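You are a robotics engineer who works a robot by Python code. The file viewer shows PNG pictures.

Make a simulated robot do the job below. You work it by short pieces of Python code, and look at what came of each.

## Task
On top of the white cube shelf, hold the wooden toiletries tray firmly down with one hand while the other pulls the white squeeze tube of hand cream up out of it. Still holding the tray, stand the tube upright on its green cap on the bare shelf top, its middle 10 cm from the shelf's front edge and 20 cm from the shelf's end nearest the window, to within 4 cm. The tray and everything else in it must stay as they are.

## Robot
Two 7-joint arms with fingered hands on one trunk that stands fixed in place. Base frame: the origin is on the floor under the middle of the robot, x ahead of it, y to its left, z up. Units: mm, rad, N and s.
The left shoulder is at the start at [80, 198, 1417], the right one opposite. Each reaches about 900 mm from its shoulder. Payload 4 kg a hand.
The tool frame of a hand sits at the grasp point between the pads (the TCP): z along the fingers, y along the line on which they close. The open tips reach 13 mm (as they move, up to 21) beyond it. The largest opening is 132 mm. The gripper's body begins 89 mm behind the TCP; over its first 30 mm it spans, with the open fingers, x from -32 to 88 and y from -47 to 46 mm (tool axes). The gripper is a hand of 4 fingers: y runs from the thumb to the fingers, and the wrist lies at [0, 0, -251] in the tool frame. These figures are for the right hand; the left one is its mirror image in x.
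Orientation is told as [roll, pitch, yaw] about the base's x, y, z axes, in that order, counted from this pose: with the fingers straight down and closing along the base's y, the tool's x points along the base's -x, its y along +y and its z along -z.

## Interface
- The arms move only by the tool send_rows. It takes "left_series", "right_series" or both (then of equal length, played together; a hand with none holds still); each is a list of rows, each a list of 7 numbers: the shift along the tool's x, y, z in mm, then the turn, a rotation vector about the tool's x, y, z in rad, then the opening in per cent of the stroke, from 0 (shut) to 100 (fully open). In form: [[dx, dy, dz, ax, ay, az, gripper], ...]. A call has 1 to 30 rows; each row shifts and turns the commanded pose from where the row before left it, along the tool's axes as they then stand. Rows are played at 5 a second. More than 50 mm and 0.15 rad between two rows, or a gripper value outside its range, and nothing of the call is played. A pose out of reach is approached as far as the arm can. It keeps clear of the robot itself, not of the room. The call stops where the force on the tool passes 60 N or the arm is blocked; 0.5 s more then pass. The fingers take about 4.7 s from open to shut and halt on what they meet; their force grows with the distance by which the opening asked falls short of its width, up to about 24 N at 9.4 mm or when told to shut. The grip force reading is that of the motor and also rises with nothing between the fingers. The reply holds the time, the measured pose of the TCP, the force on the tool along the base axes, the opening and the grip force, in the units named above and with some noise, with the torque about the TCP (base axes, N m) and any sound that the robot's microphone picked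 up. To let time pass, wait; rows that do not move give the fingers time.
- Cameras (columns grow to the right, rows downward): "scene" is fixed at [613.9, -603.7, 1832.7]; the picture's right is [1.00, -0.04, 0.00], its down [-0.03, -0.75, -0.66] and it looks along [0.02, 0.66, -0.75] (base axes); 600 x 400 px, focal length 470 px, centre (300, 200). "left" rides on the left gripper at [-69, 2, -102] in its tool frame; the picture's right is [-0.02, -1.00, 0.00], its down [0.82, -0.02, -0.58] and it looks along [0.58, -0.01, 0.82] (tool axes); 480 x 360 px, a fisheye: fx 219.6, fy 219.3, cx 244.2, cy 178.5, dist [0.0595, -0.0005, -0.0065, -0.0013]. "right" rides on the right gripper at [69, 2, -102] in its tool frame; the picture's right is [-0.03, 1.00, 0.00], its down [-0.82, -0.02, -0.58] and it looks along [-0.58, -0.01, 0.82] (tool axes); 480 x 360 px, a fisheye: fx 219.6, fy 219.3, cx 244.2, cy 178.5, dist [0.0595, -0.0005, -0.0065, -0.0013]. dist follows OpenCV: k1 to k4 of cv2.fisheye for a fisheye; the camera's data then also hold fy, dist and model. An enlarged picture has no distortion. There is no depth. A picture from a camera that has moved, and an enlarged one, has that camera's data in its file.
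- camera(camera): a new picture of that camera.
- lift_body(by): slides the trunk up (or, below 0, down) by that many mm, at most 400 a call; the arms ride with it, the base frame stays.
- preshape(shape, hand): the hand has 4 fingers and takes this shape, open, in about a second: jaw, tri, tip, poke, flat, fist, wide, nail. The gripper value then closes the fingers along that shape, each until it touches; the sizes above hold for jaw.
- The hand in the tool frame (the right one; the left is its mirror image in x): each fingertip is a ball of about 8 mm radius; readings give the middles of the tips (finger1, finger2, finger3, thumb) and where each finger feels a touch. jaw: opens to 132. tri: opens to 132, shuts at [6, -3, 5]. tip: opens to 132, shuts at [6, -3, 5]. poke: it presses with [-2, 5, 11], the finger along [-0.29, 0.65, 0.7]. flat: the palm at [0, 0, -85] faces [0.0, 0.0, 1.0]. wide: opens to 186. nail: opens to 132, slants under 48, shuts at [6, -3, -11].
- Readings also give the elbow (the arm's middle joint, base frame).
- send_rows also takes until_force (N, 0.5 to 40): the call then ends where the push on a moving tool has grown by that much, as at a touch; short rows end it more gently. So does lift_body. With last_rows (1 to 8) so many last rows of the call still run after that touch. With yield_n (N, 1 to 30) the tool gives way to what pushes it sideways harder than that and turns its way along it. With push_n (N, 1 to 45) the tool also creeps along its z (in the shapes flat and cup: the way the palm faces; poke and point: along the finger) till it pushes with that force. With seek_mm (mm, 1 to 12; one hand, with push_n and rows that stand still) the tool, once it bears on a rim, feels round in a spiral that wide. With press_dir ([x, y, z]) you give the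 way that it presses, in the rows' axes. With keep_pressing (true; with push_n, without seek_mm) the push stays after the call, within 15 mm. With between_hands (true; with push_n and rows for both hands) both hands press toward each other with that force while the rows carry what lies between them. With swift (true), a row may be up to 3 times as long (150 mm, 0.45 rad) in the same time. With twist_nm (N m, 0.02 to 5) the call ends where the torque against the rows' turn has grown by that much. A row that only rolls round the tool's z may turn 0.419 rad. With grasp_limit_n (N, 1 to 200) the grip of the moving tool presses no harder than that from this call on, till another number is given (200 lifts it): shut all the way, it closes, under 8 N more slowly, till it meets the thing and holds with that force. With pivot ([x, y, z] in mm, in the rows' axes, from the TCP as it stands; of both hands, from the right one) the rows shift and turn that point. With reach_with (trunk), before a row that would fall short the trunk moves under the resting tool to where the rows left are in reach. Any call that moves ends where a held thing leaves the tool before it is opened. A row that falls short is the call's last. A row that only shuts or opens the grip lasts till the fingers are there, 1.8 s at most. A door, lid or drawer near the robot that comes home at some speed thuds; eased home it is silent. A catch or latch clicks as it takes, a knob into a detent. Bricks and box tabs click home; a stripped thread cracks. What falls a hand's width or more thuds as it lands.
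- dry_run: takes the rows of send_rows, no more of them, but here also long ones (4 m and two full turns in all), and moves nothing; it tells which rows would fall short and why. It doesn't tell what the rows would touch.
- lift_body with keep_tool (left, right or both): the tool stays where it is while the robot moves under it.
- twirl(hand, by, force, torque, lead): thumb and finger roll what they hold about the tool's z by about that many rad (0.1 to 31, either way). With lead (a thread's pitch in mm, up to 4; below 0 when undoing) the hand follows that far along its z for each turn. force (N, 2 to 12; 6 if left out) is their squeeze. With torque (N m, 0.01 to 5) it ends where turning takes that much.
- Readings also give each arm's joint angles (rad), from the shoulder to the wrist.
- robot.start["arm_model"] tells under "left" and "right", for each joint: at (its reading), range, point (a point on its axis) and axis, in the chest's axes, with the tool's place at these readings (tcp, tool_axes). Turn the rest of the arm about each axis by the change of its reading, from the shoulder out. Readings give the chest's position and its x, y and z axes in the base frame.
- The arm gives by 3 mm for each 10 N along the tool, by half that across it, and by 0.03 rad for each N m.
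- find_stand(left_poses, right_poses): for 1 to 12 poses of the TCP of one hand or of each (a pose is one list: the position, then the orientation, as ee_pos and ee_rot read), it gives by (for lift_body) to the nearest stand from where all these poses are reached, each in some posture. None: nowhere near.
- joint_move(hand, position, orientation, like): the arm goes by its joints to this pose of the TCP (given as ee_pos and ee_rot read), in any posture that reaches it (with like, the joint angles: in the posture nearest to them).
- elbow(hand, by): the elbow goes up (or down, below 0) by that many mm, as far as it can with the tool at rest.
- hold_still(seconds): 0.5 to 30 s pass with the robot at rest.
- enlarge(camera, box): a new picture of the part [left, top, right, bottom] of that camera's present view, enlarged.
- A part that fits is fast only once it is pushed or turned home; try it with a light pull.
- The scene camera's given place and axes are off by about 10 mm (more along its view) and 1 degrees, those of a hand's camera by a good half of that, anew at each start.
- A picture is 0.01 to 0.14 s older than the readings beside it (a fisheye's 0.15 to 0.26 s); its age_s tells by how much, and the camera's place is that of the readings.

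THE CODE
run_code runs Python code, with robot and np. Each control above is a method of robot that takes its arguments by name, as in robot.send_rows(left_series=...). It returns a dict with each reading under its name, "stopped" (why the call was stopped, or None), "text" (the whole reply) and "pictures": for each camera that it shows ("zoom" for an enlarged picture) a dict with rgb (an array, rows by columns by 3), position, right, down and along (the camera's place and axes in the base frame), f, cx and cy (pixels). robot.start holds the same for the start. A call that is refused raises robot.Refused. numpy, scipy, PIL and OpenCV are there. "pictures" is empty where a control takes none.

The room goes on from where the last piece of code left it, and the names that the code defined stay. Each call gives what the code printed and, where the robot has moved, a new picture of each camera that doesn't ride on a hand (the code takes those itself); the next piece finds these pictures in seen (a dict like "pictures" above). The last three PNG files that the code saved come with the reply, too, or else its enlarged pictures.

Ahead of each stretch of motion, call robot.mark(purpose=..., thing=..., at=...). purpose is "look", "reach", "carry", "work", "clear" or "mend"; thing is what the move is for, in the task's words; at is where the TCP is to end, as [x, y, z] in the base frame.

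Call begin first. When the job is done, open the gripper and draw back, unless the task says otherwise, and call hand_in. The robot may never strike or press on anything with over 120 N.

Request:
begin()

```text
The code runs in /workdir/runs/start0.
t: 0.0
left_ee_pos: [580.7, 260.5, 1235.4]
left_ee_rot: [-0.003, 0.0, 0.001]
left_wrist_force: [-0.3, -0.6, -0.4]
left_moment: [-0.01, -0.01, -0.03]
left_width: 131.8
left_finger_force: 0.1
left_shape: jaw
left_fingertips: [[-17.5, 73.7, 5.0], [18.4, 74.4, 5.3], [17.8, -73.2, 4.8], [-18.5, -74.5, 4.8]]
left_joint angles: [0.126, 0.492, 1.539, 0.033, 1.3, -2.864, 2.745]
left_elbow: [291.7, 224.1, 1375.7]
right_ee_pos: [616.3, -156.8, 1234.9]
right_ee_rot: [-0.001, 0.002, 0.0]
right_wrist_force: [0.2, 0.6, -0.7]
right_moment: [-0.02, 0.02, -0.02]
right_width: 131.9
right_finger_force: 0.1
right_shape: jaw
right_fingertips: [[18.6, 74.3, 4.5], [-18.2, 73.9, 4.4], [-18.6, -73.9, 5.2], [18.5, -73.2, 5.2]]
right_joint angles: [-0.075, 0.654, 1.272, 0.136, 1.843, 2.864, 0.347]
right_elbow: [325.4, -182.2, 1375.3]
trunk travel left (down, up): [-827.0, 13.0]
chest position: [4.6, 1.6, 1416.6]
chest axes: [[1.0, 0.0, -0.0033], [0.0, 1.0, -0.0003], [0.0033, 0.0003, 1.0]]
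at 0 s; pictures: scene
```

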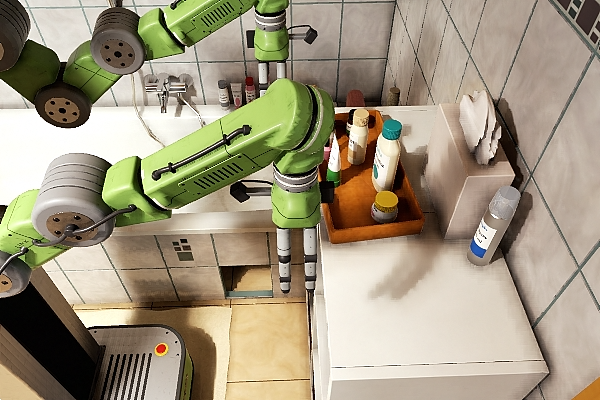

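```python
from PIL import Image
print(robot.start.keys())
print(robot.start['arm_model'])
def save(p,name,s=1):
    im=Image.fromarray(p['rgb'])
    if s!=1: im=im.resize((int(im.width*s),int(im.height*s)),Image.LANCZOS)
    im.save(name)
P0={}
for c in ['scene','left','right']:
    r=robot.camera(camera=c)
    p=r['pictures'][c]; P0[c]=p
    print(c,{k:v for k,v in p.items() if k!='rgb'})
    save(p,c+'0.png',2)
```

```text
dict_keys(['stopped', 'text', 't', 'left_ee_pos', 'left_ee_rot', 'left_wrist_force', 'left_moment', 'left_width', 'left_finger_force', 'left_shape', 'left_fingertips', 'left_joint angles', 'left_elbow', 'right_ee_pos', 'right_ee_rot', 'right_wrist_force', 'right_moment', 'right_width', 'right_finger_force', 'right_shape', 'right_fingertips', 'right_joint angles', 'right_elbow', 'trunk travel left (down, up)', 'chest position', 'chest axes', 'pictures', 'arm_model'])
{'left': {'at': [0.12514, 0.49131, 1.53955, 0.03334, 1.3001, -2.86356, 2.74558], 'range': [[-1.8675, 1.8675], [-1.15192, 2.16421], [-0.45379, 1.65806], [0.03491, 2.56563], [-2.86234, 2.86234], [-2.86234, 2.86234], [-3.00197, 3.00197]], 'point': [[74.9, 197.1, 100.5], [75.3, 197.1, 0.5], [154.4, 207.0, -147.4], [287.4, 223.8, -40.0], [389.6, 236.7, -25.2], [570.6, 259.5, 73.7], [571.1, 259.4, 3.7]], 'axis': [[-0.0033, -0.0003, 1.0], [0.1249, -0.9922, 0.0001], [0.1249, -0.9922, 0.0001], [0.1249, -0.9922, 0.0001], [-0.8722, -0.1098, -0.4766], [-0.8019, -0.3342, 0.4952], [-0.0067, 0.0012, 1.0]], 'slides': [False, False, False, False, False, False, False], 'tcp': [572.3, 259.2, -177.6], 'tool_axes': [[-1.0, -0.0009, -0.0067], [-0.0009, 1.0, -0.0012], [0.0067, -0.0012, -1.0]]}, 'right': {'at': [-0.0754, 0.65485, 1.27182, 0.13683, 1.84254, 2.86443, 0.34732], 'range': [[-1.8675, 1.8675], [-1.15192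, 2.16421], [-0.45379, 1.65806], [0.03491, 2.56563], [-2.86234, 2.86234], [-2.86234, 2.86234], [-3.00197, 3.00197]], 'point': [[74.9, -198.0, 100.4], [75.3, -198.0, 0.3], [177.7, -190.2, -132.5], [321.9, -179.3, -39.8], [424.6, -171.6, -25.0], [606.5, -157.8, 73.8], [606.9, -157.8, 3.8]], 'axis': [[0.0033, 0.0003, -1.0], [0.0754, -0.9972, -0.0001], [0.0754, -0.9972, -0.0001], [0.0754, -0.9972, -0.0001], [0.877, 0.0663, 0.4759], [0.817, 0.2949, -0.4956], [0.0056, 0.0003, -1.0]], 'slides': [False, False, False, False, False, False, False], 'tcp': [607.9, -157.7, -177.6], 'tool_axes': [[-1.0, 0.0, -0.0055], [0.0, 1.0, 0.0003], [0.0056, 0.0003, -1.0]]}}
scene {'position': array([ 613.9, -603.7, 1832.7]), 'right': array([ 0.9993, -0.0371,  0.    ]), 'down': array([-0.0279, -0.7523, -0.6582]), 'along': array([ 0.0244,  0.6578, -0.7528]), 'f': 470.1, 'cx': 300.0, 'cy': 200.0, 'age_s': 0.036}
left {'position': array([ 648.3,  260.8, 1336.7]), 'right': array([ 2.590e-02, -9.997e-01,  9.000e-04]), 'down': array([-0.8155, -0.0206,  0.5784]), 'along': array([-0.5781, -0.0157, -0.8157]), 'f': 219.6, 'cx': 244.2, 'cy': 178.5, 'fy': 219.3, 'dist': array([ 0.0595, -0.0005, -0.0065, -0.0013]), 'model': 'fisheye', 'age_s': 0.204}
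right {'position': array([ 547.2, -154.5, 1335.9]), 'right': array([ 2.510e-02,  9.997e-01, -6.000e-04]), 'down': array([ 0.816 , -0.02  ,  0.5778]), 'along': array([ 0.5776, -0.015 , -0.8162]), 'f': 219.6, 'cx': 244.2, 'cy': 178.5, 'fy': 219.3, 'dist': array([ 0.0595, -0.0005, -0.0065, -0.0013]), 'model': 'fisheye', 'age_s': 0.189}
at 0 s; pictures: scene0.png, left0.png, right0.png
```

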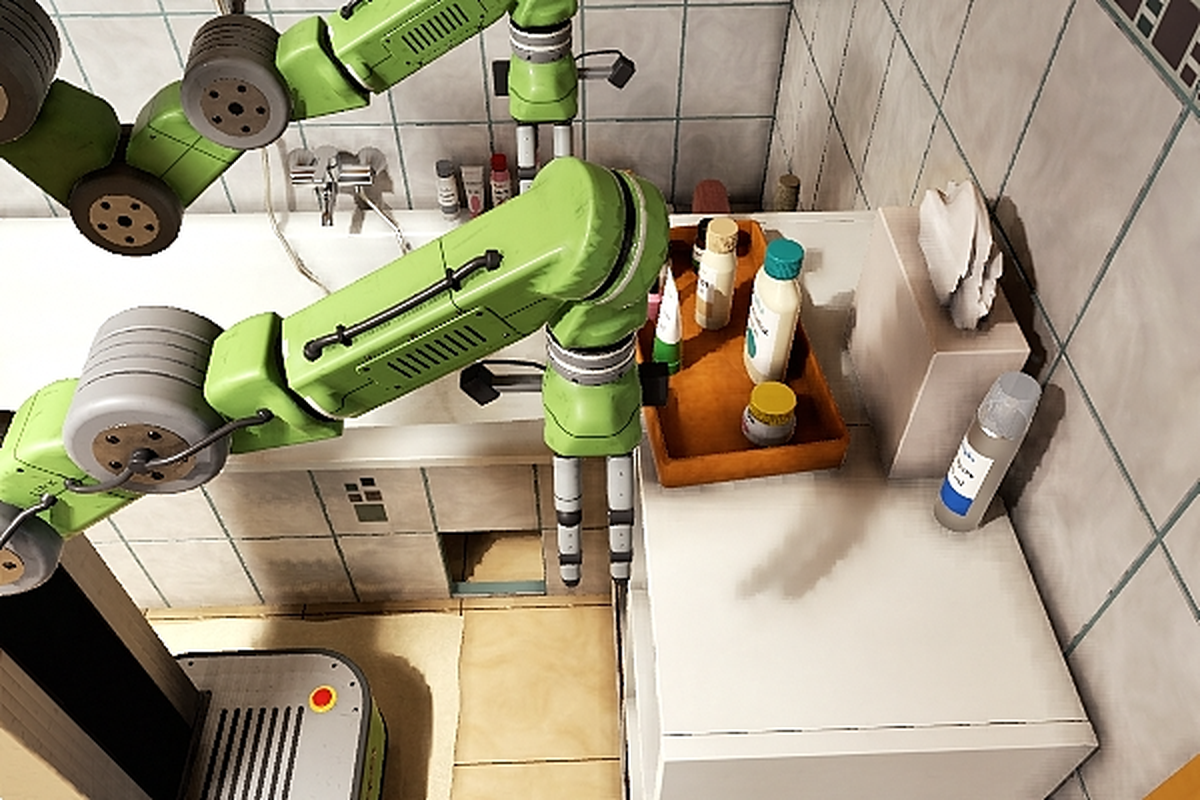

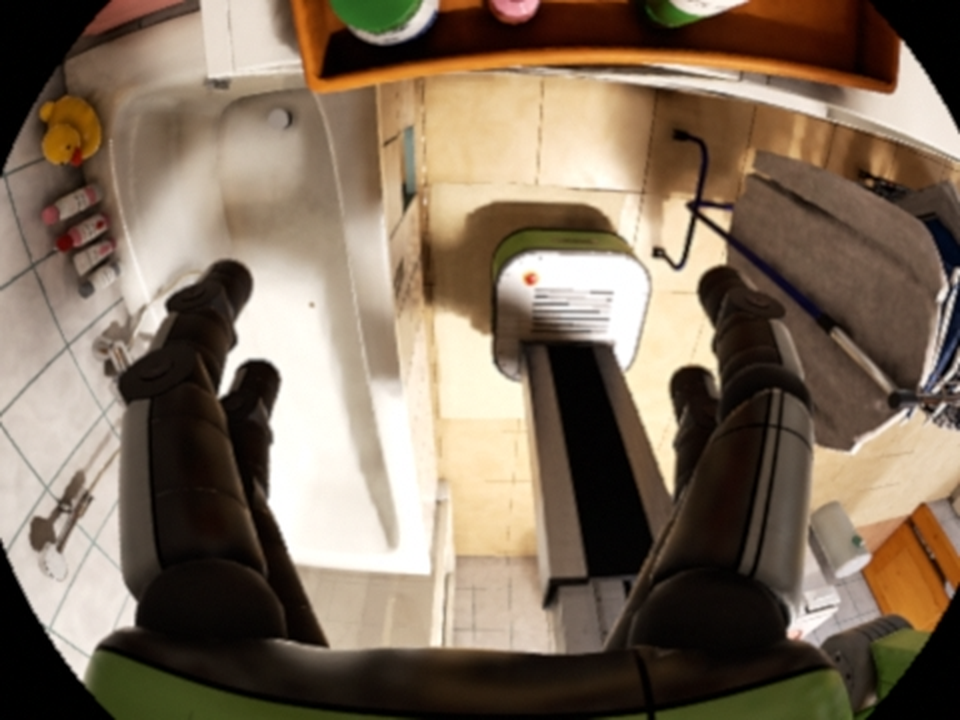

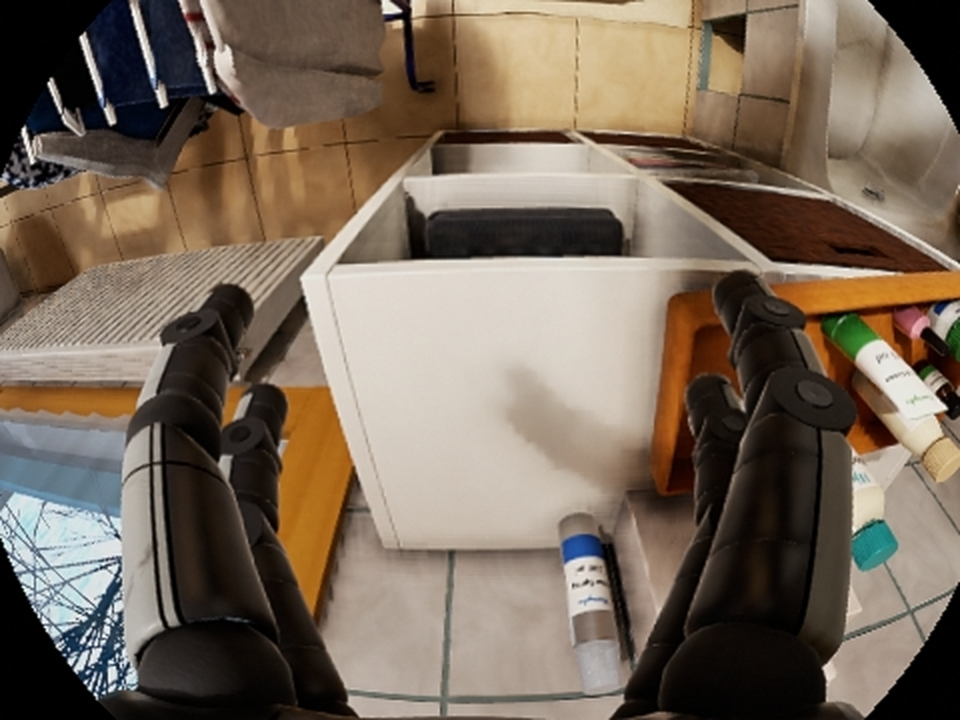

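```python
Z={}
def zoom(c,box,name):
    r=robot.enlarge(camera=c,box=box); p=r['pictures']['zoom']; Z[name]=p
    print(name,p['rgb'].shape,{k:v for k,v in p.items() if k!='rgb'})
    save(p,name+'.png'); return p
zoom('scene',[300,90,450,250],'zs1')
zoom('right',[360,110,480,260],'zr1')
zoom('left',[130,0,460,90],'zl1')
```

```text
zs1 (400, 600, 3) {'position': array([ 613.9, -603.7, 1832.7]), 'right': array([ 0.9993, -0.0371,  0.    ]), 'down': array([-0.0279, -0.7523, -0.6582]), 'along': array([ 0.0244,  0.6578, -0.7528]), 'f': 1175.2, 'cx': 112.5, 'cy': 275.0, 'age_s': 0.036}
zr1 (480, 480, 3) {'position': array([ 547.2, -154.5, 1335.9]), 'right': array([ 2.510e-02,  9.997e-01, -6.000e-04]), 'down': array([ 0.816 , -0.02  ,  0.5778]), 'along': array([ 0.5776, -0.015 , -0.8162]), 'f': 406.5, 'cx': -232.6, 'cy': 217.8, 'age_s': 0.189}
zl1 (480, 480, 3) {'position': array([ 648.3,  260.8, 1336.7]), 'right': array([ 2.590e-02, -9.997e-01,  9.000e-04]), 'down': array([-0.8155, -0.0206,  0.5784]), 'along': array([-0.5781, -0.0157, -0.8157]), 'f': 168.0, 'cx': 119.6, 'cy': 360.1, 'age_s': 0.204}
at 0 s; pictures: zs1.png, zr1.png, zl1.png
```

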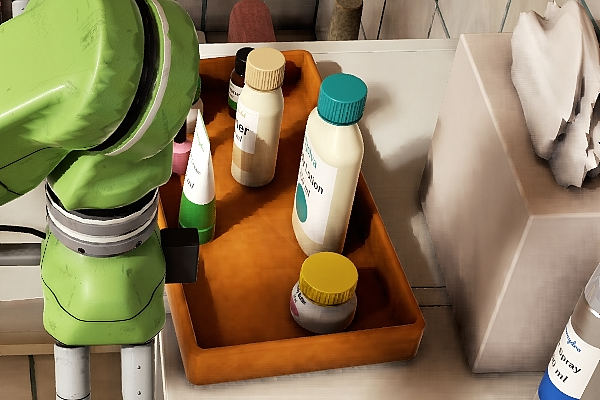

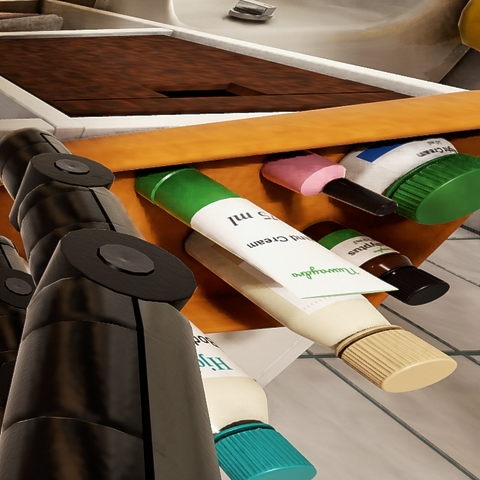

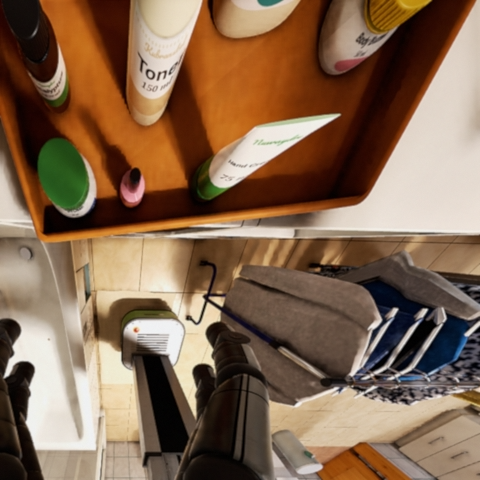

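```python
def zoom(c,box,name,s=2):
    r=robot.enlarge(camera=c,box=box); p=r['pictures']['zoom']; Z[name]=p
    print(name,p['rgb'].shape,{k:v for k,v in p.items() if k in('f','cx','cy')})
    save(p,name+'.png',s); return p
zoom('scene',[305,100,430,250],'zs2')
zoom('right',[390,135,480,225],'zr2')
zoom('left',[250,0,440,40],'zl2')
```

```text
zs2 (400, 600, 3) {'f': 1253.6, 'cx': 120.0, 'cy': 266.7}
zr2 (480, 480, 3) {'f': 527.9, 'cx': -400.0, 'cy': 234.0}
zl2 (480, 480, 3) {'f': 227.0, 'cx': -6.9, 'cy': 486.6}
at 0 s; pictures: zs2.png, zr2.png, zl2.png
```

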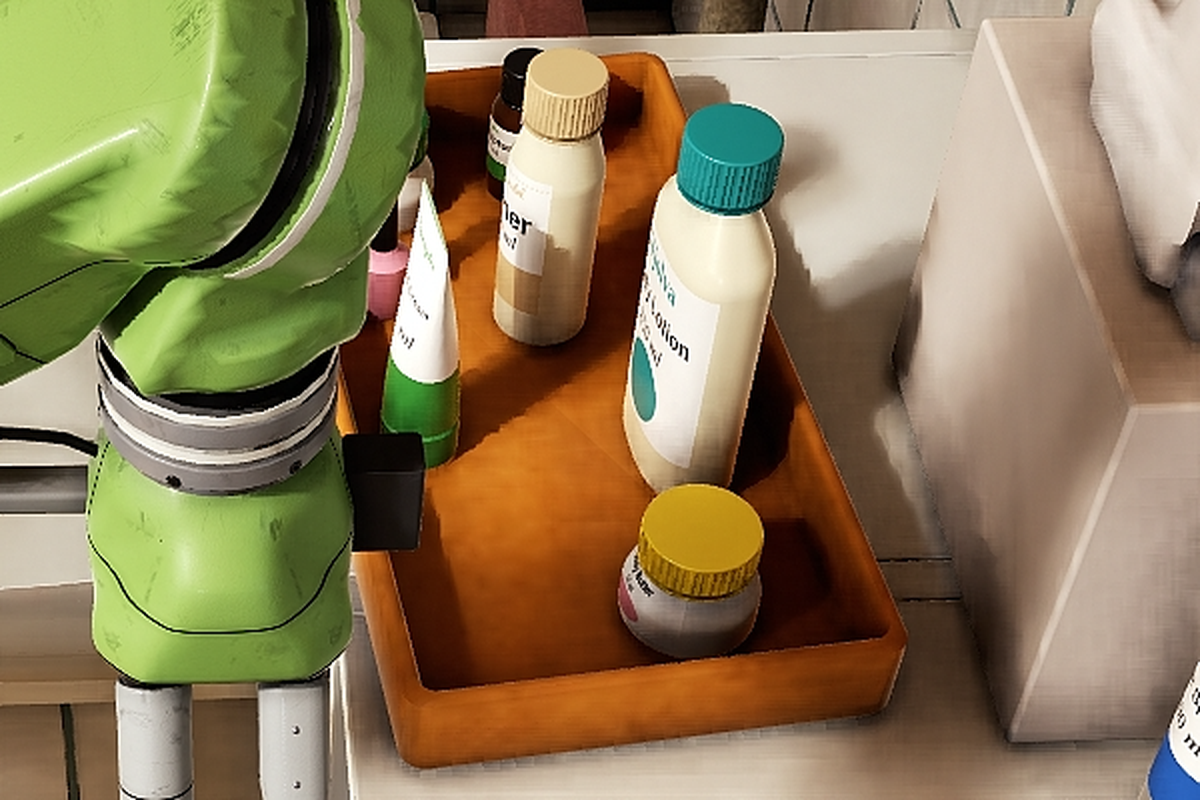

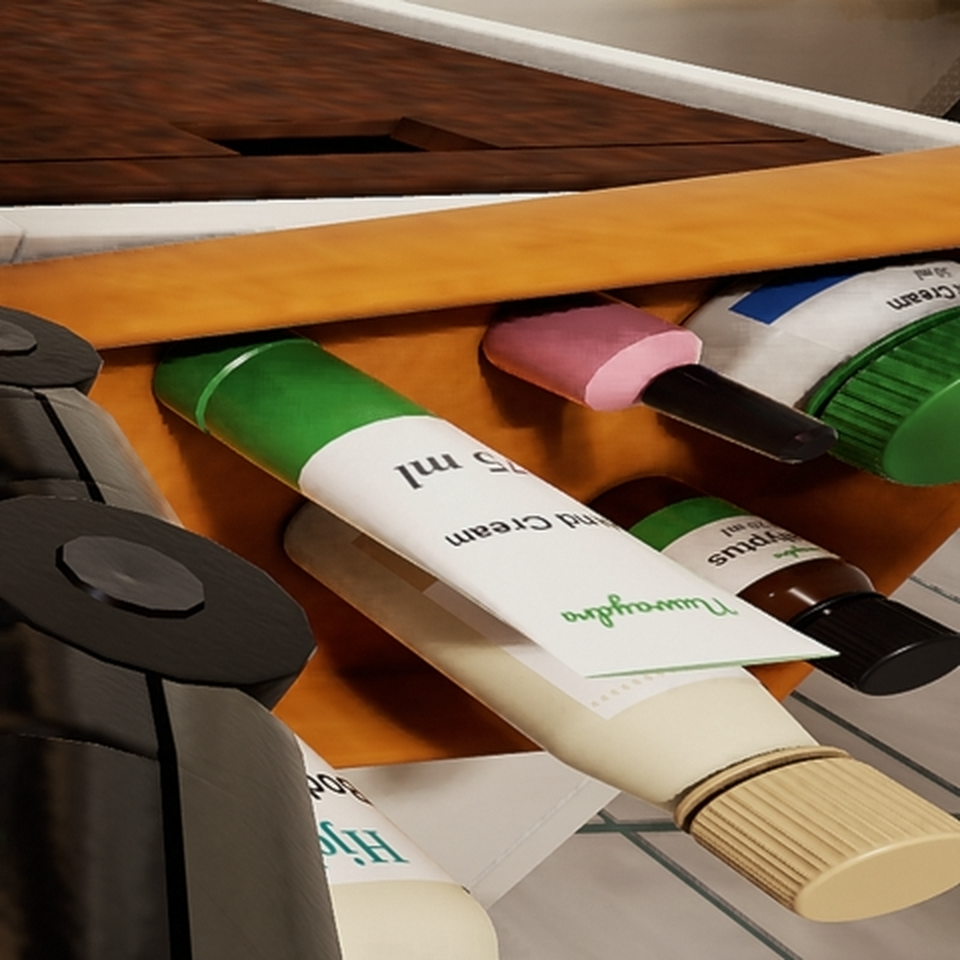

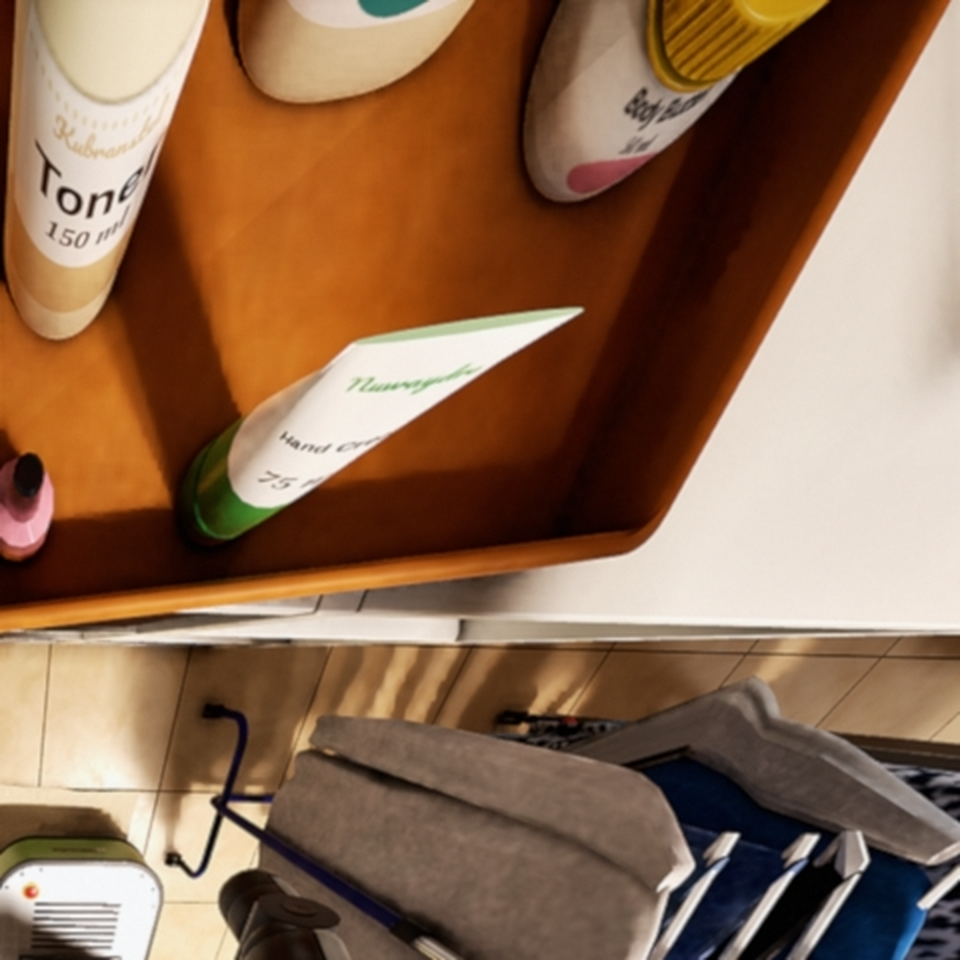

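```python
import cv2
np.set_printoptions(precision=1,suppress=True)
def ray(p,u,v,s=1):
    u=u/s; v=v/s
    if p.get('model')=='fisheye':
        K=np.array([[p['f'],0,p['cx']],[0,p['fy'],p['cy']],[0,0,1]])
        x,y=cv2.fisheye.undistortPoints(np.array([[[u,v]]],float),K,np.array(p['dist'],float))[0,0]
    else:
        x=(u-p['cx'])/p['f']; y=(v-p['cy'])/p['f']
    d=x*np.array(p['right'])+y*np.array(p['down'])+np.array(p['along'])
    return np.array(p['position'],float),d/np.linalg.norm(d)
def tri(*rs):
    A=np.zeros((3,3));b=np.zeros(3)
    for o,d in rs:
        M=np.eye(3)-np.outer(d,d);A+=M;b+=M@o
    X=np.linalg.solve(A,b)
    return X,np.array([np.linalg.norm(np.cross(X-o,d)) for o,d in rs])
def onz(r,z):
    o,d=r; return o+d*(z-o[2])/d[2]
def proj(p,X,s=1):
    q=np.array(X,float)-p['position']; c=np.array([q@p['right'],q@p['down'],q@p['along']])
    if p.get('model')=='fisheye':
        r=np.hypot(c[0],c[1]); th=np.arctan2(r,c[2]); k=p['dist']
        td=th*(1+k[0]*th**2+k[1]*th**4+k[2]*th**6+k[3]*th**8)
        return s*np.array([p['cx']+p['f']*td*c[0]/r,p['cy']+p['fy']*td*c[1]/r])
    return s*np.array([p['cx']+p['f']*c[0]/c[2],p['cy']+p['f']*c[1]/c[2]])
print('crimp +y',tri(ray(Z['zs2'],424,178,2),ray(Z['zr2'],838,654,2),ray(Z['zl2'],353,342,2)))
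print('crimp -y',tri(ray(Z['zs2'],447,250,2),ray(Z['zr2'],585,677,2),ray(Z['zl2'],583,310,2)))
print('crimp +y hands',tri(ray(Z['zr2'],838,654,2),ray(Z['zl2'],353,342,2)))
print('crimp -y hands',tri(ray(Z['zr2'],585,677,2),ray(Z['zl2'],583,310,2)))
print('nail polish top',tri(ray(Z['zr2'],812,443,2),ray(Z['zl2'],29,470,2)))
print('tray near-front top corner',tri(ray(Z['zs2'],415,700,2),ray(Z['zl2'],645,540,2),ray(P0['right'],678,308,2)))
zoom('right',[130,100,400,300],'zr3')
zoom('left',[80,0,300,60],'zl3')
zoom('scene',[300,230,580,400],'zs3')
```

```text
crimp +y (array([ 712.9,  175.7, 1170.3]), array([10.3, 10.4,  5.6]))
crimp -y (array([ 718.1,  128.2, 1171.9]), array([8.6, 9.1, 5.4]))
crimp +y hands (array([ 709.3,  180.9, 1177.9]), array([4.4, 4.4]))
crimp -y hands (array([ 714.9,  133.5, 1177.7]), array([4.4, 4.4]))
nail polish top (array([ 701.8,  246.6, 1115.1]), array([3.6, 3.6]))
tray near-front top corner (array([ 697.8,  -22. , 1068.6]), array([4.8, 3. , 2.4]))
zr3 (480, 480, 3) {'f': 310.5, 'cx': 192.8, 'cy': 195.4}
zl3 (480, 480, 3) {'f': 321.0, 'cx': 376.9, 'cy': 541.2}
zs3 (400, 600, 3) {'f': 1007.3, 'cx': 0.0, 'cy': -28.6}
at 0 s; pictures: zr3.png, zl3.png, zs3.png
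```

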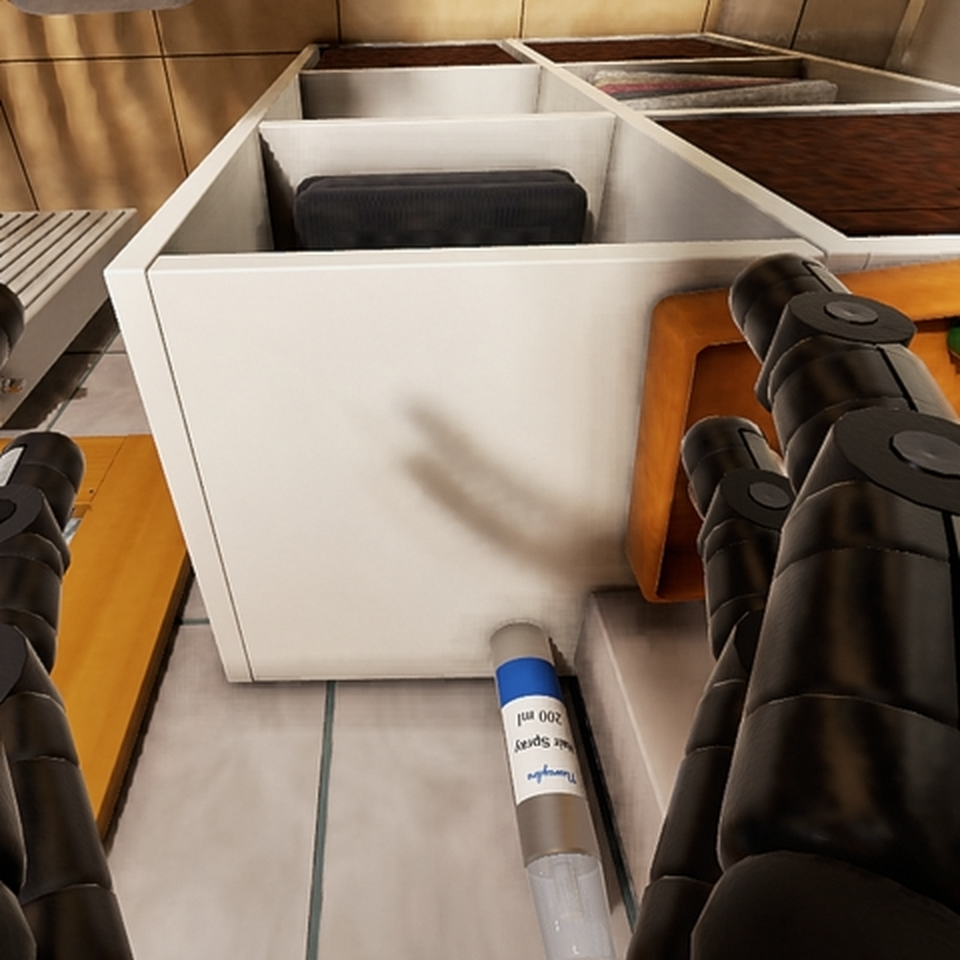

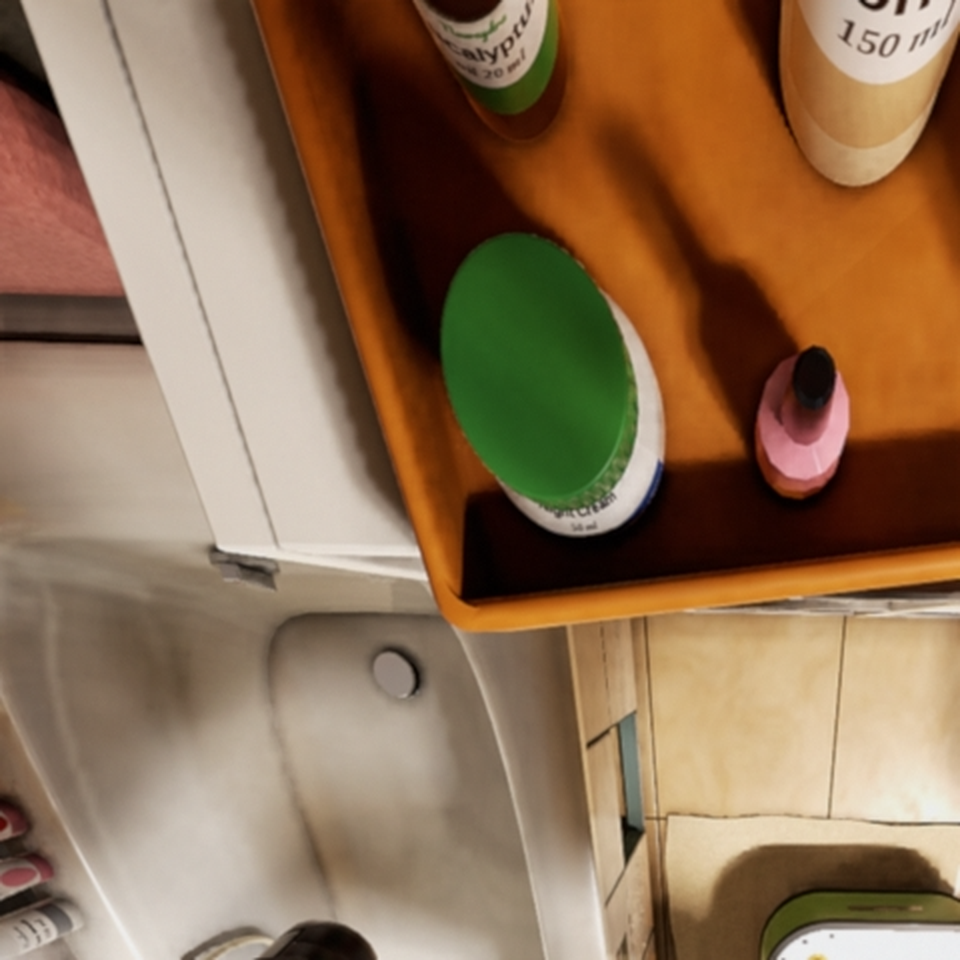

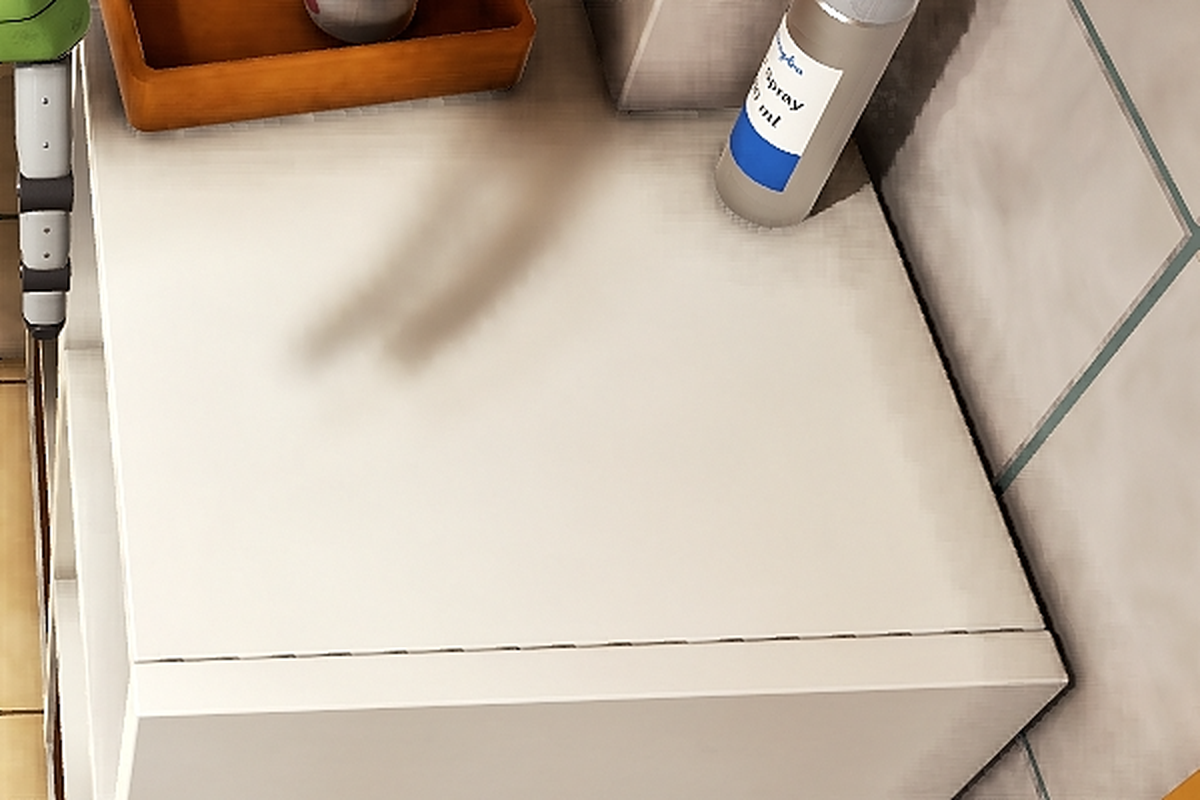

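```python
zoom('left',[60,0,480,20],'zl4')
zoom('scene',[255,220,345,300],'zs4')
zoom('scene',[310,95,400,190],'zs5')
```

```text
zl4 (480, 480, 3) {'f': 134.3, 'cx': 191.8, 'cy': 287.8}
zs4 (400, 600, 3) {'f': 2350.4, 'cx': 300.0, 'cy': -100.0}
zs5 (400, 600, 3) {'f': 1979.3, 'cx': 68.4, 'cy': 442.1}
at 0 s; pictures: zl4.png, zs4.png, zs5.png
```

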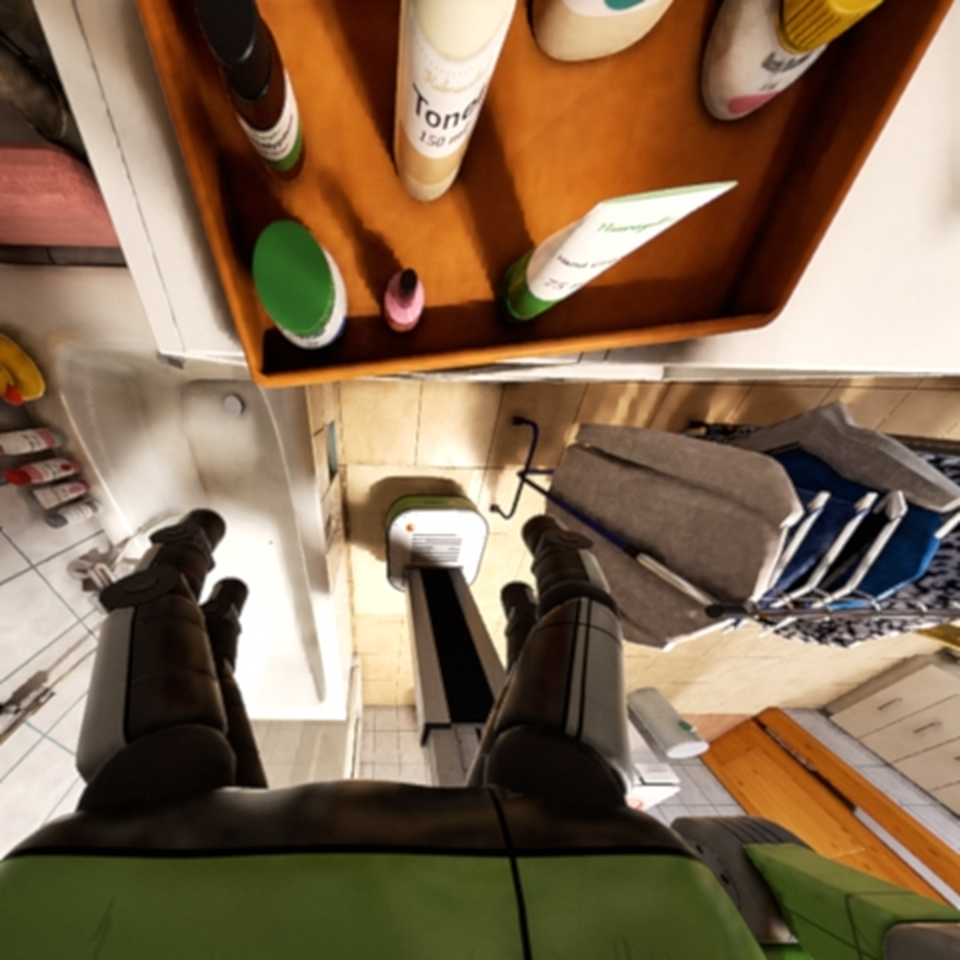

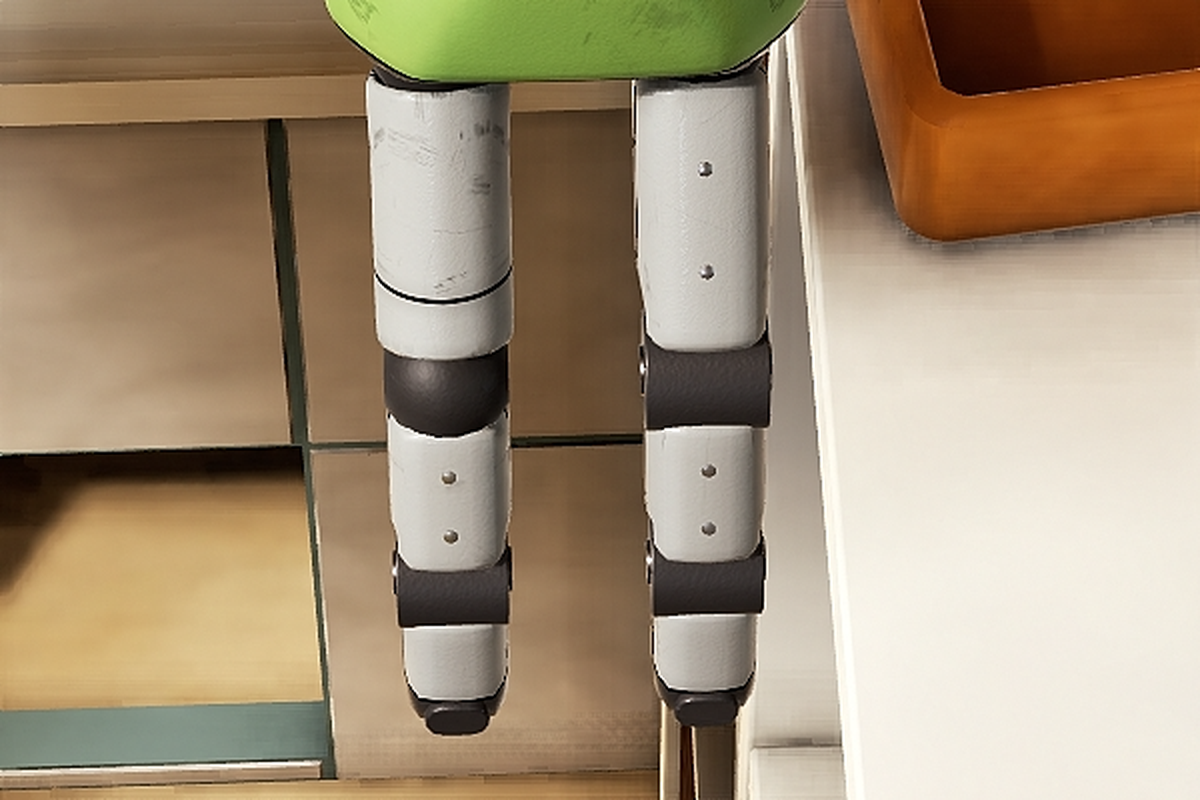

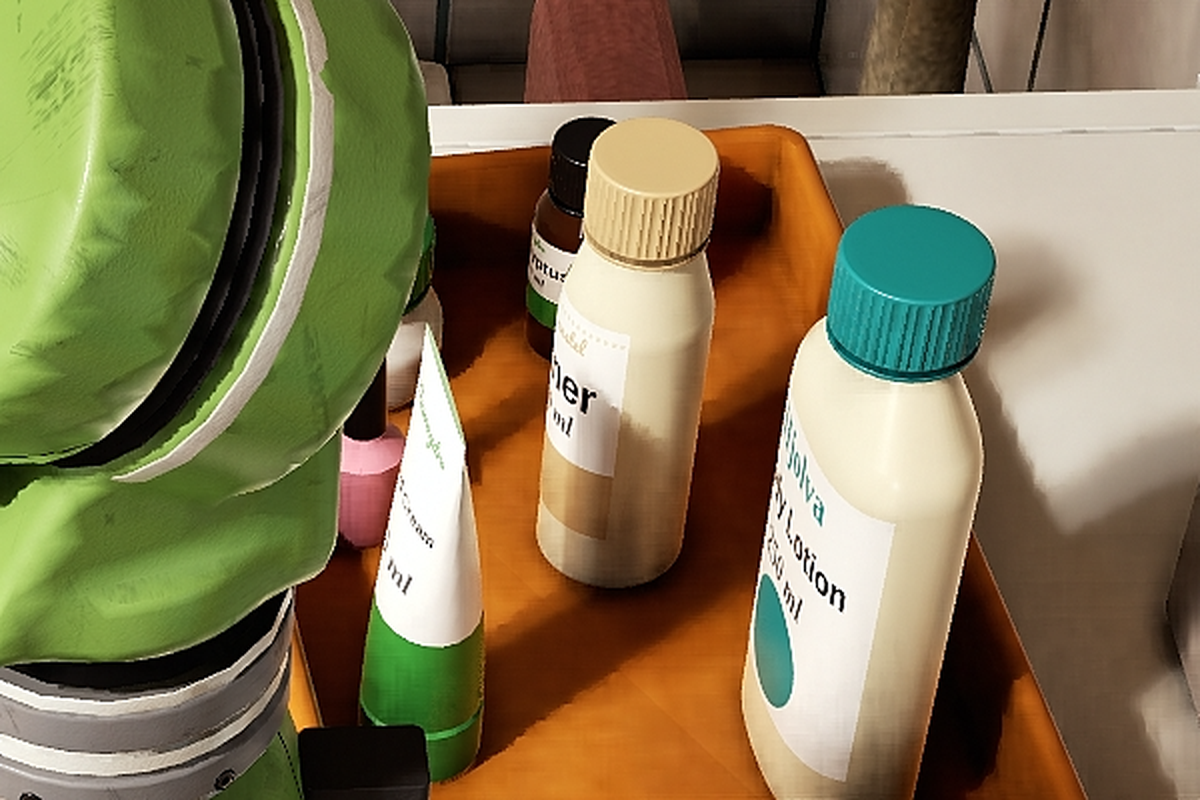

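```python
from scipy.spatial.transform import Rotation as Rot
from scipy.optimize import least_squares
R0=np.diag([-1.,1,-1])
def Rof(rpy): return Rot.from_euler('xyz',rpy).as_matrix()@R0
def rpyof(R): return Rot.from_matrix(R@R0.T).as_euler('xyz')
S=robot.start
TP={h:(np.array(S[h+'_ee_pos']),Rof(S[h+'_ee_rot'])) for h in('left','right')}
PIC={}  # name -> (picture, camera, toolR)
for n,p in Z.items():
    c={'s':'scene','l':'left','r':'right'}[n[1]]
    PIC[n]=(p,c,np.eye(3) if c=='scene' else TP[c][1])
for c,p in P0.items(): PIC[c+'0']=(p,c,np.eye(3) if c=='scene' else TP[c][1])
CI={'scene':0,'left':1,'right':2}
def corr(n,cam):
    p,c,Rt=PIC[n]; e=cam[6*CI[c]:6*CI[c]+6]
    dR=Rot.from_rotvec(Rt@e[3:]).as_matrix()
    q=dict(p); q['position']=np.array(p['position'])+Rt@e[:3]
    for k in('right','down','along'): q[k]=dR@np.array(p[k])
    return q
OBS={
'crimpL':[('zs5',428,324),('zr2',838,654),('zl2',353,342)],
'crimpR':[('zs5',465,443),('zr2',585,677),('zl2',583,310)],
'sFR':[('zs3',138,716),('zr3',105,273)],
'sFRs':[('zs3',135,662),('zr3',146,272)],
'sBR':[('zs3',1069,681),('zr3',229,682)],
'sBRs':[('zs3',1047,629),('zr3',253,681)],
'sTis':[('zs3',619,110),('zr3',592,592)],
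'polish':[('zr2',812,443),('zl2',29,470),('zl3',815,374)],
'toner':[('zs5',654,157),('zr1',420,373,1)],
'oil':[('zs5',588,142),('zr2',915,668),('zl4',226,22)],
'trayNFi':[('zs4',958,93),('zr3',700,348),('zl2',640,528)],
}
KN=[]
for h,n,l in [('right','right0',[([18,74,5],739,295),([-18,74,5],712,397),([18,-74,5],228,307),([-18,-74,5],263,405)]),
              ('left','left0',[([-18,74,5],227,285),([18,74,5],256,382),([-18,-74,5],723,290),([18,-74,5],694,388)]),
              ('right','zs4',[([18,-74,5],456,680),([-18,-74,5],705,675)])]:
    for t,u,v in l: KN.append((TP[h][0]+TP[h][1]@np.array(t,float),n,u,v))
def R_(o,cam): return ray(corr(o[0],cam),o[1],o[2],o[3] if len(o)>3 else 2)
def BA(extra=None):
    names=list(OBS)
    X0=np.array([tri(*[R_(o,np.zeros(18)) for o in OBS[n]])[0] for n in names])
    def res(x,v=False):
        cam=x[:18]; X=dict(zip(names,x[18:].reshape(-1,3))); r=[]
        r+=list(cam/np.array([10,10,10,.015,.015,.015]+[4,4,4,.008,.008,.008]*2))
        for n in names:
            for o in OBS[n]:
                O,d=R_(o,cam); e=np.cross(X[n]-O,d); r+=list(e/1.0)
                if v and np.linalg.norm(e)>1.5: print(' res',n,o[0],np.linalg.norm(e).round(1))
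        for Xk,n,u,w in KN:
            O,d=R_((n,u,w),cam); e=np.cross(Xk-O,d); r+=list(e/2.0)
            if v and np.linalg.norm(e)>1.5: print(' tip',n,np.linalg.norm(e).round(1))
        zs=[X[n][2] for n in names if n[0]=='s']; r+=list((np.array(zs)-np.mean(zs))/0.7)
        r.append((X['crimpL'][2]-X['crimpR'][2])/0.5)
        if extra: r+=extra(X,cam)
        return np.array(r)
    s=least_squares(res,np.r_[np.zeros(18),X0.ravel()],x_scale=np.r_[np.tile([1,1,1,.002,.002,.002],3),np.ones(X0.size)])
    res(s.x,True)
    cam=s.x[:18]; X=dict(zip(names,s.x[18:].reshape(-1,3)))
    for c in CI: print(c,cam[6*CI[c]:6*CI[c]+3],np.degrees(cam[6*CI[c]+3:6*CI[c]+6]))
    for n in names: print(n,X[n])
    return cam,X
cam,X=BA()
zs=np.mean([X[n][2] for n in X if n[0]=='s']); zt=X['trayNFi'][2]
print('shelf z',zs)
for n,o,z in [('shelf FL',('zl3',217,545),zs),('shelf front mid',('zl2',460,620),zs),('tray FL inner',('zl3',466,598),zt),('tray FL outer',('zl3',452,624),zt),('tray left edge',('zl3',252,0),zt),('tray left edge',('zl3',420,550),zt),
   ('front outer',('zl3',800,601),zt),('front inner',('zl3',800,560),zt),('front inner',('zl2',400,558),zt),('front outer',('zl2',400,585),zt),('tray NB inner',('zs2',885,635),zt),('tray far B',('zs5',795,130),zt),('tray NF bottom',('zs4',935,238),zs),
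   ('night cream lid',('zl3',530,370),zs+55),('butter lid',('zs2',702,528),zs+55),('lotion lid',('zs5',915,255),zs+180)]:
    print(n,onz(R_(o,cam),z))
```

```text
res oil zr2 1.6
scene [-7.2  6.9  2.9] [ 0.5 -0.1  0.2]
left [-1.5 -2.9 -1.5] [ 0.  -0.2  0.1]
right [1.3 1.  2.7] [-0.1  0.6 -0.2]
crimpL [ 707.7  178.4 1177.2]
crimpR [ 713.1  131.8 1177.3]
sFR [ 671.9 -298.4 1041.2]
sFRs [ 672.1 -277.2 1041.3]
sBR [1043.5 -297.  1041.3]
sBRs [1042.5 -276.2 1041.4]
sTis [ 931.5   -9.8 1041.2]
polish [ 700.4  244.4 1113.8]
toner [ 771.3  235.1 1184.6]
oil [ 769.9  323.8 1120.8]
trayNFi [ 699.    -8.7 1082. ]
shelf z 1041.2943630459188
shelf FL [ 670.2  448.9 1041.3]
shelf front mid [ 670.2   12.7 1041.3]
tray FL inner [ 656.2  349.4 1082. ]
tray FL outer [ 649.3  355.5 1082. ]
tray left edge [ 762.3  372.3 1082. ]
tray left edge [ 667.8  360.8 1082. ]
front outer [ 658.1  243.  1082. ]
front inner [ 668.2  243.6 1082. ]
front inner [ 687.1   84.5 1082. ]
front outer [ 678.5   79.7 1082. ]
tray NB inner [ 878.6   13.  1082. ]
tray far B [ 842.4  377.5 1082. ]
tray NF bottom [ 696.9  -14.5 1041.3]
night cream lid [ 703.7  316.8 1096.3]
butter lid [ 812.2   58.2 1096.3]
lotion lid [ 820.8  147.8 1221.3]
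at 0 s; pictures: none, as the robot has not moved
```

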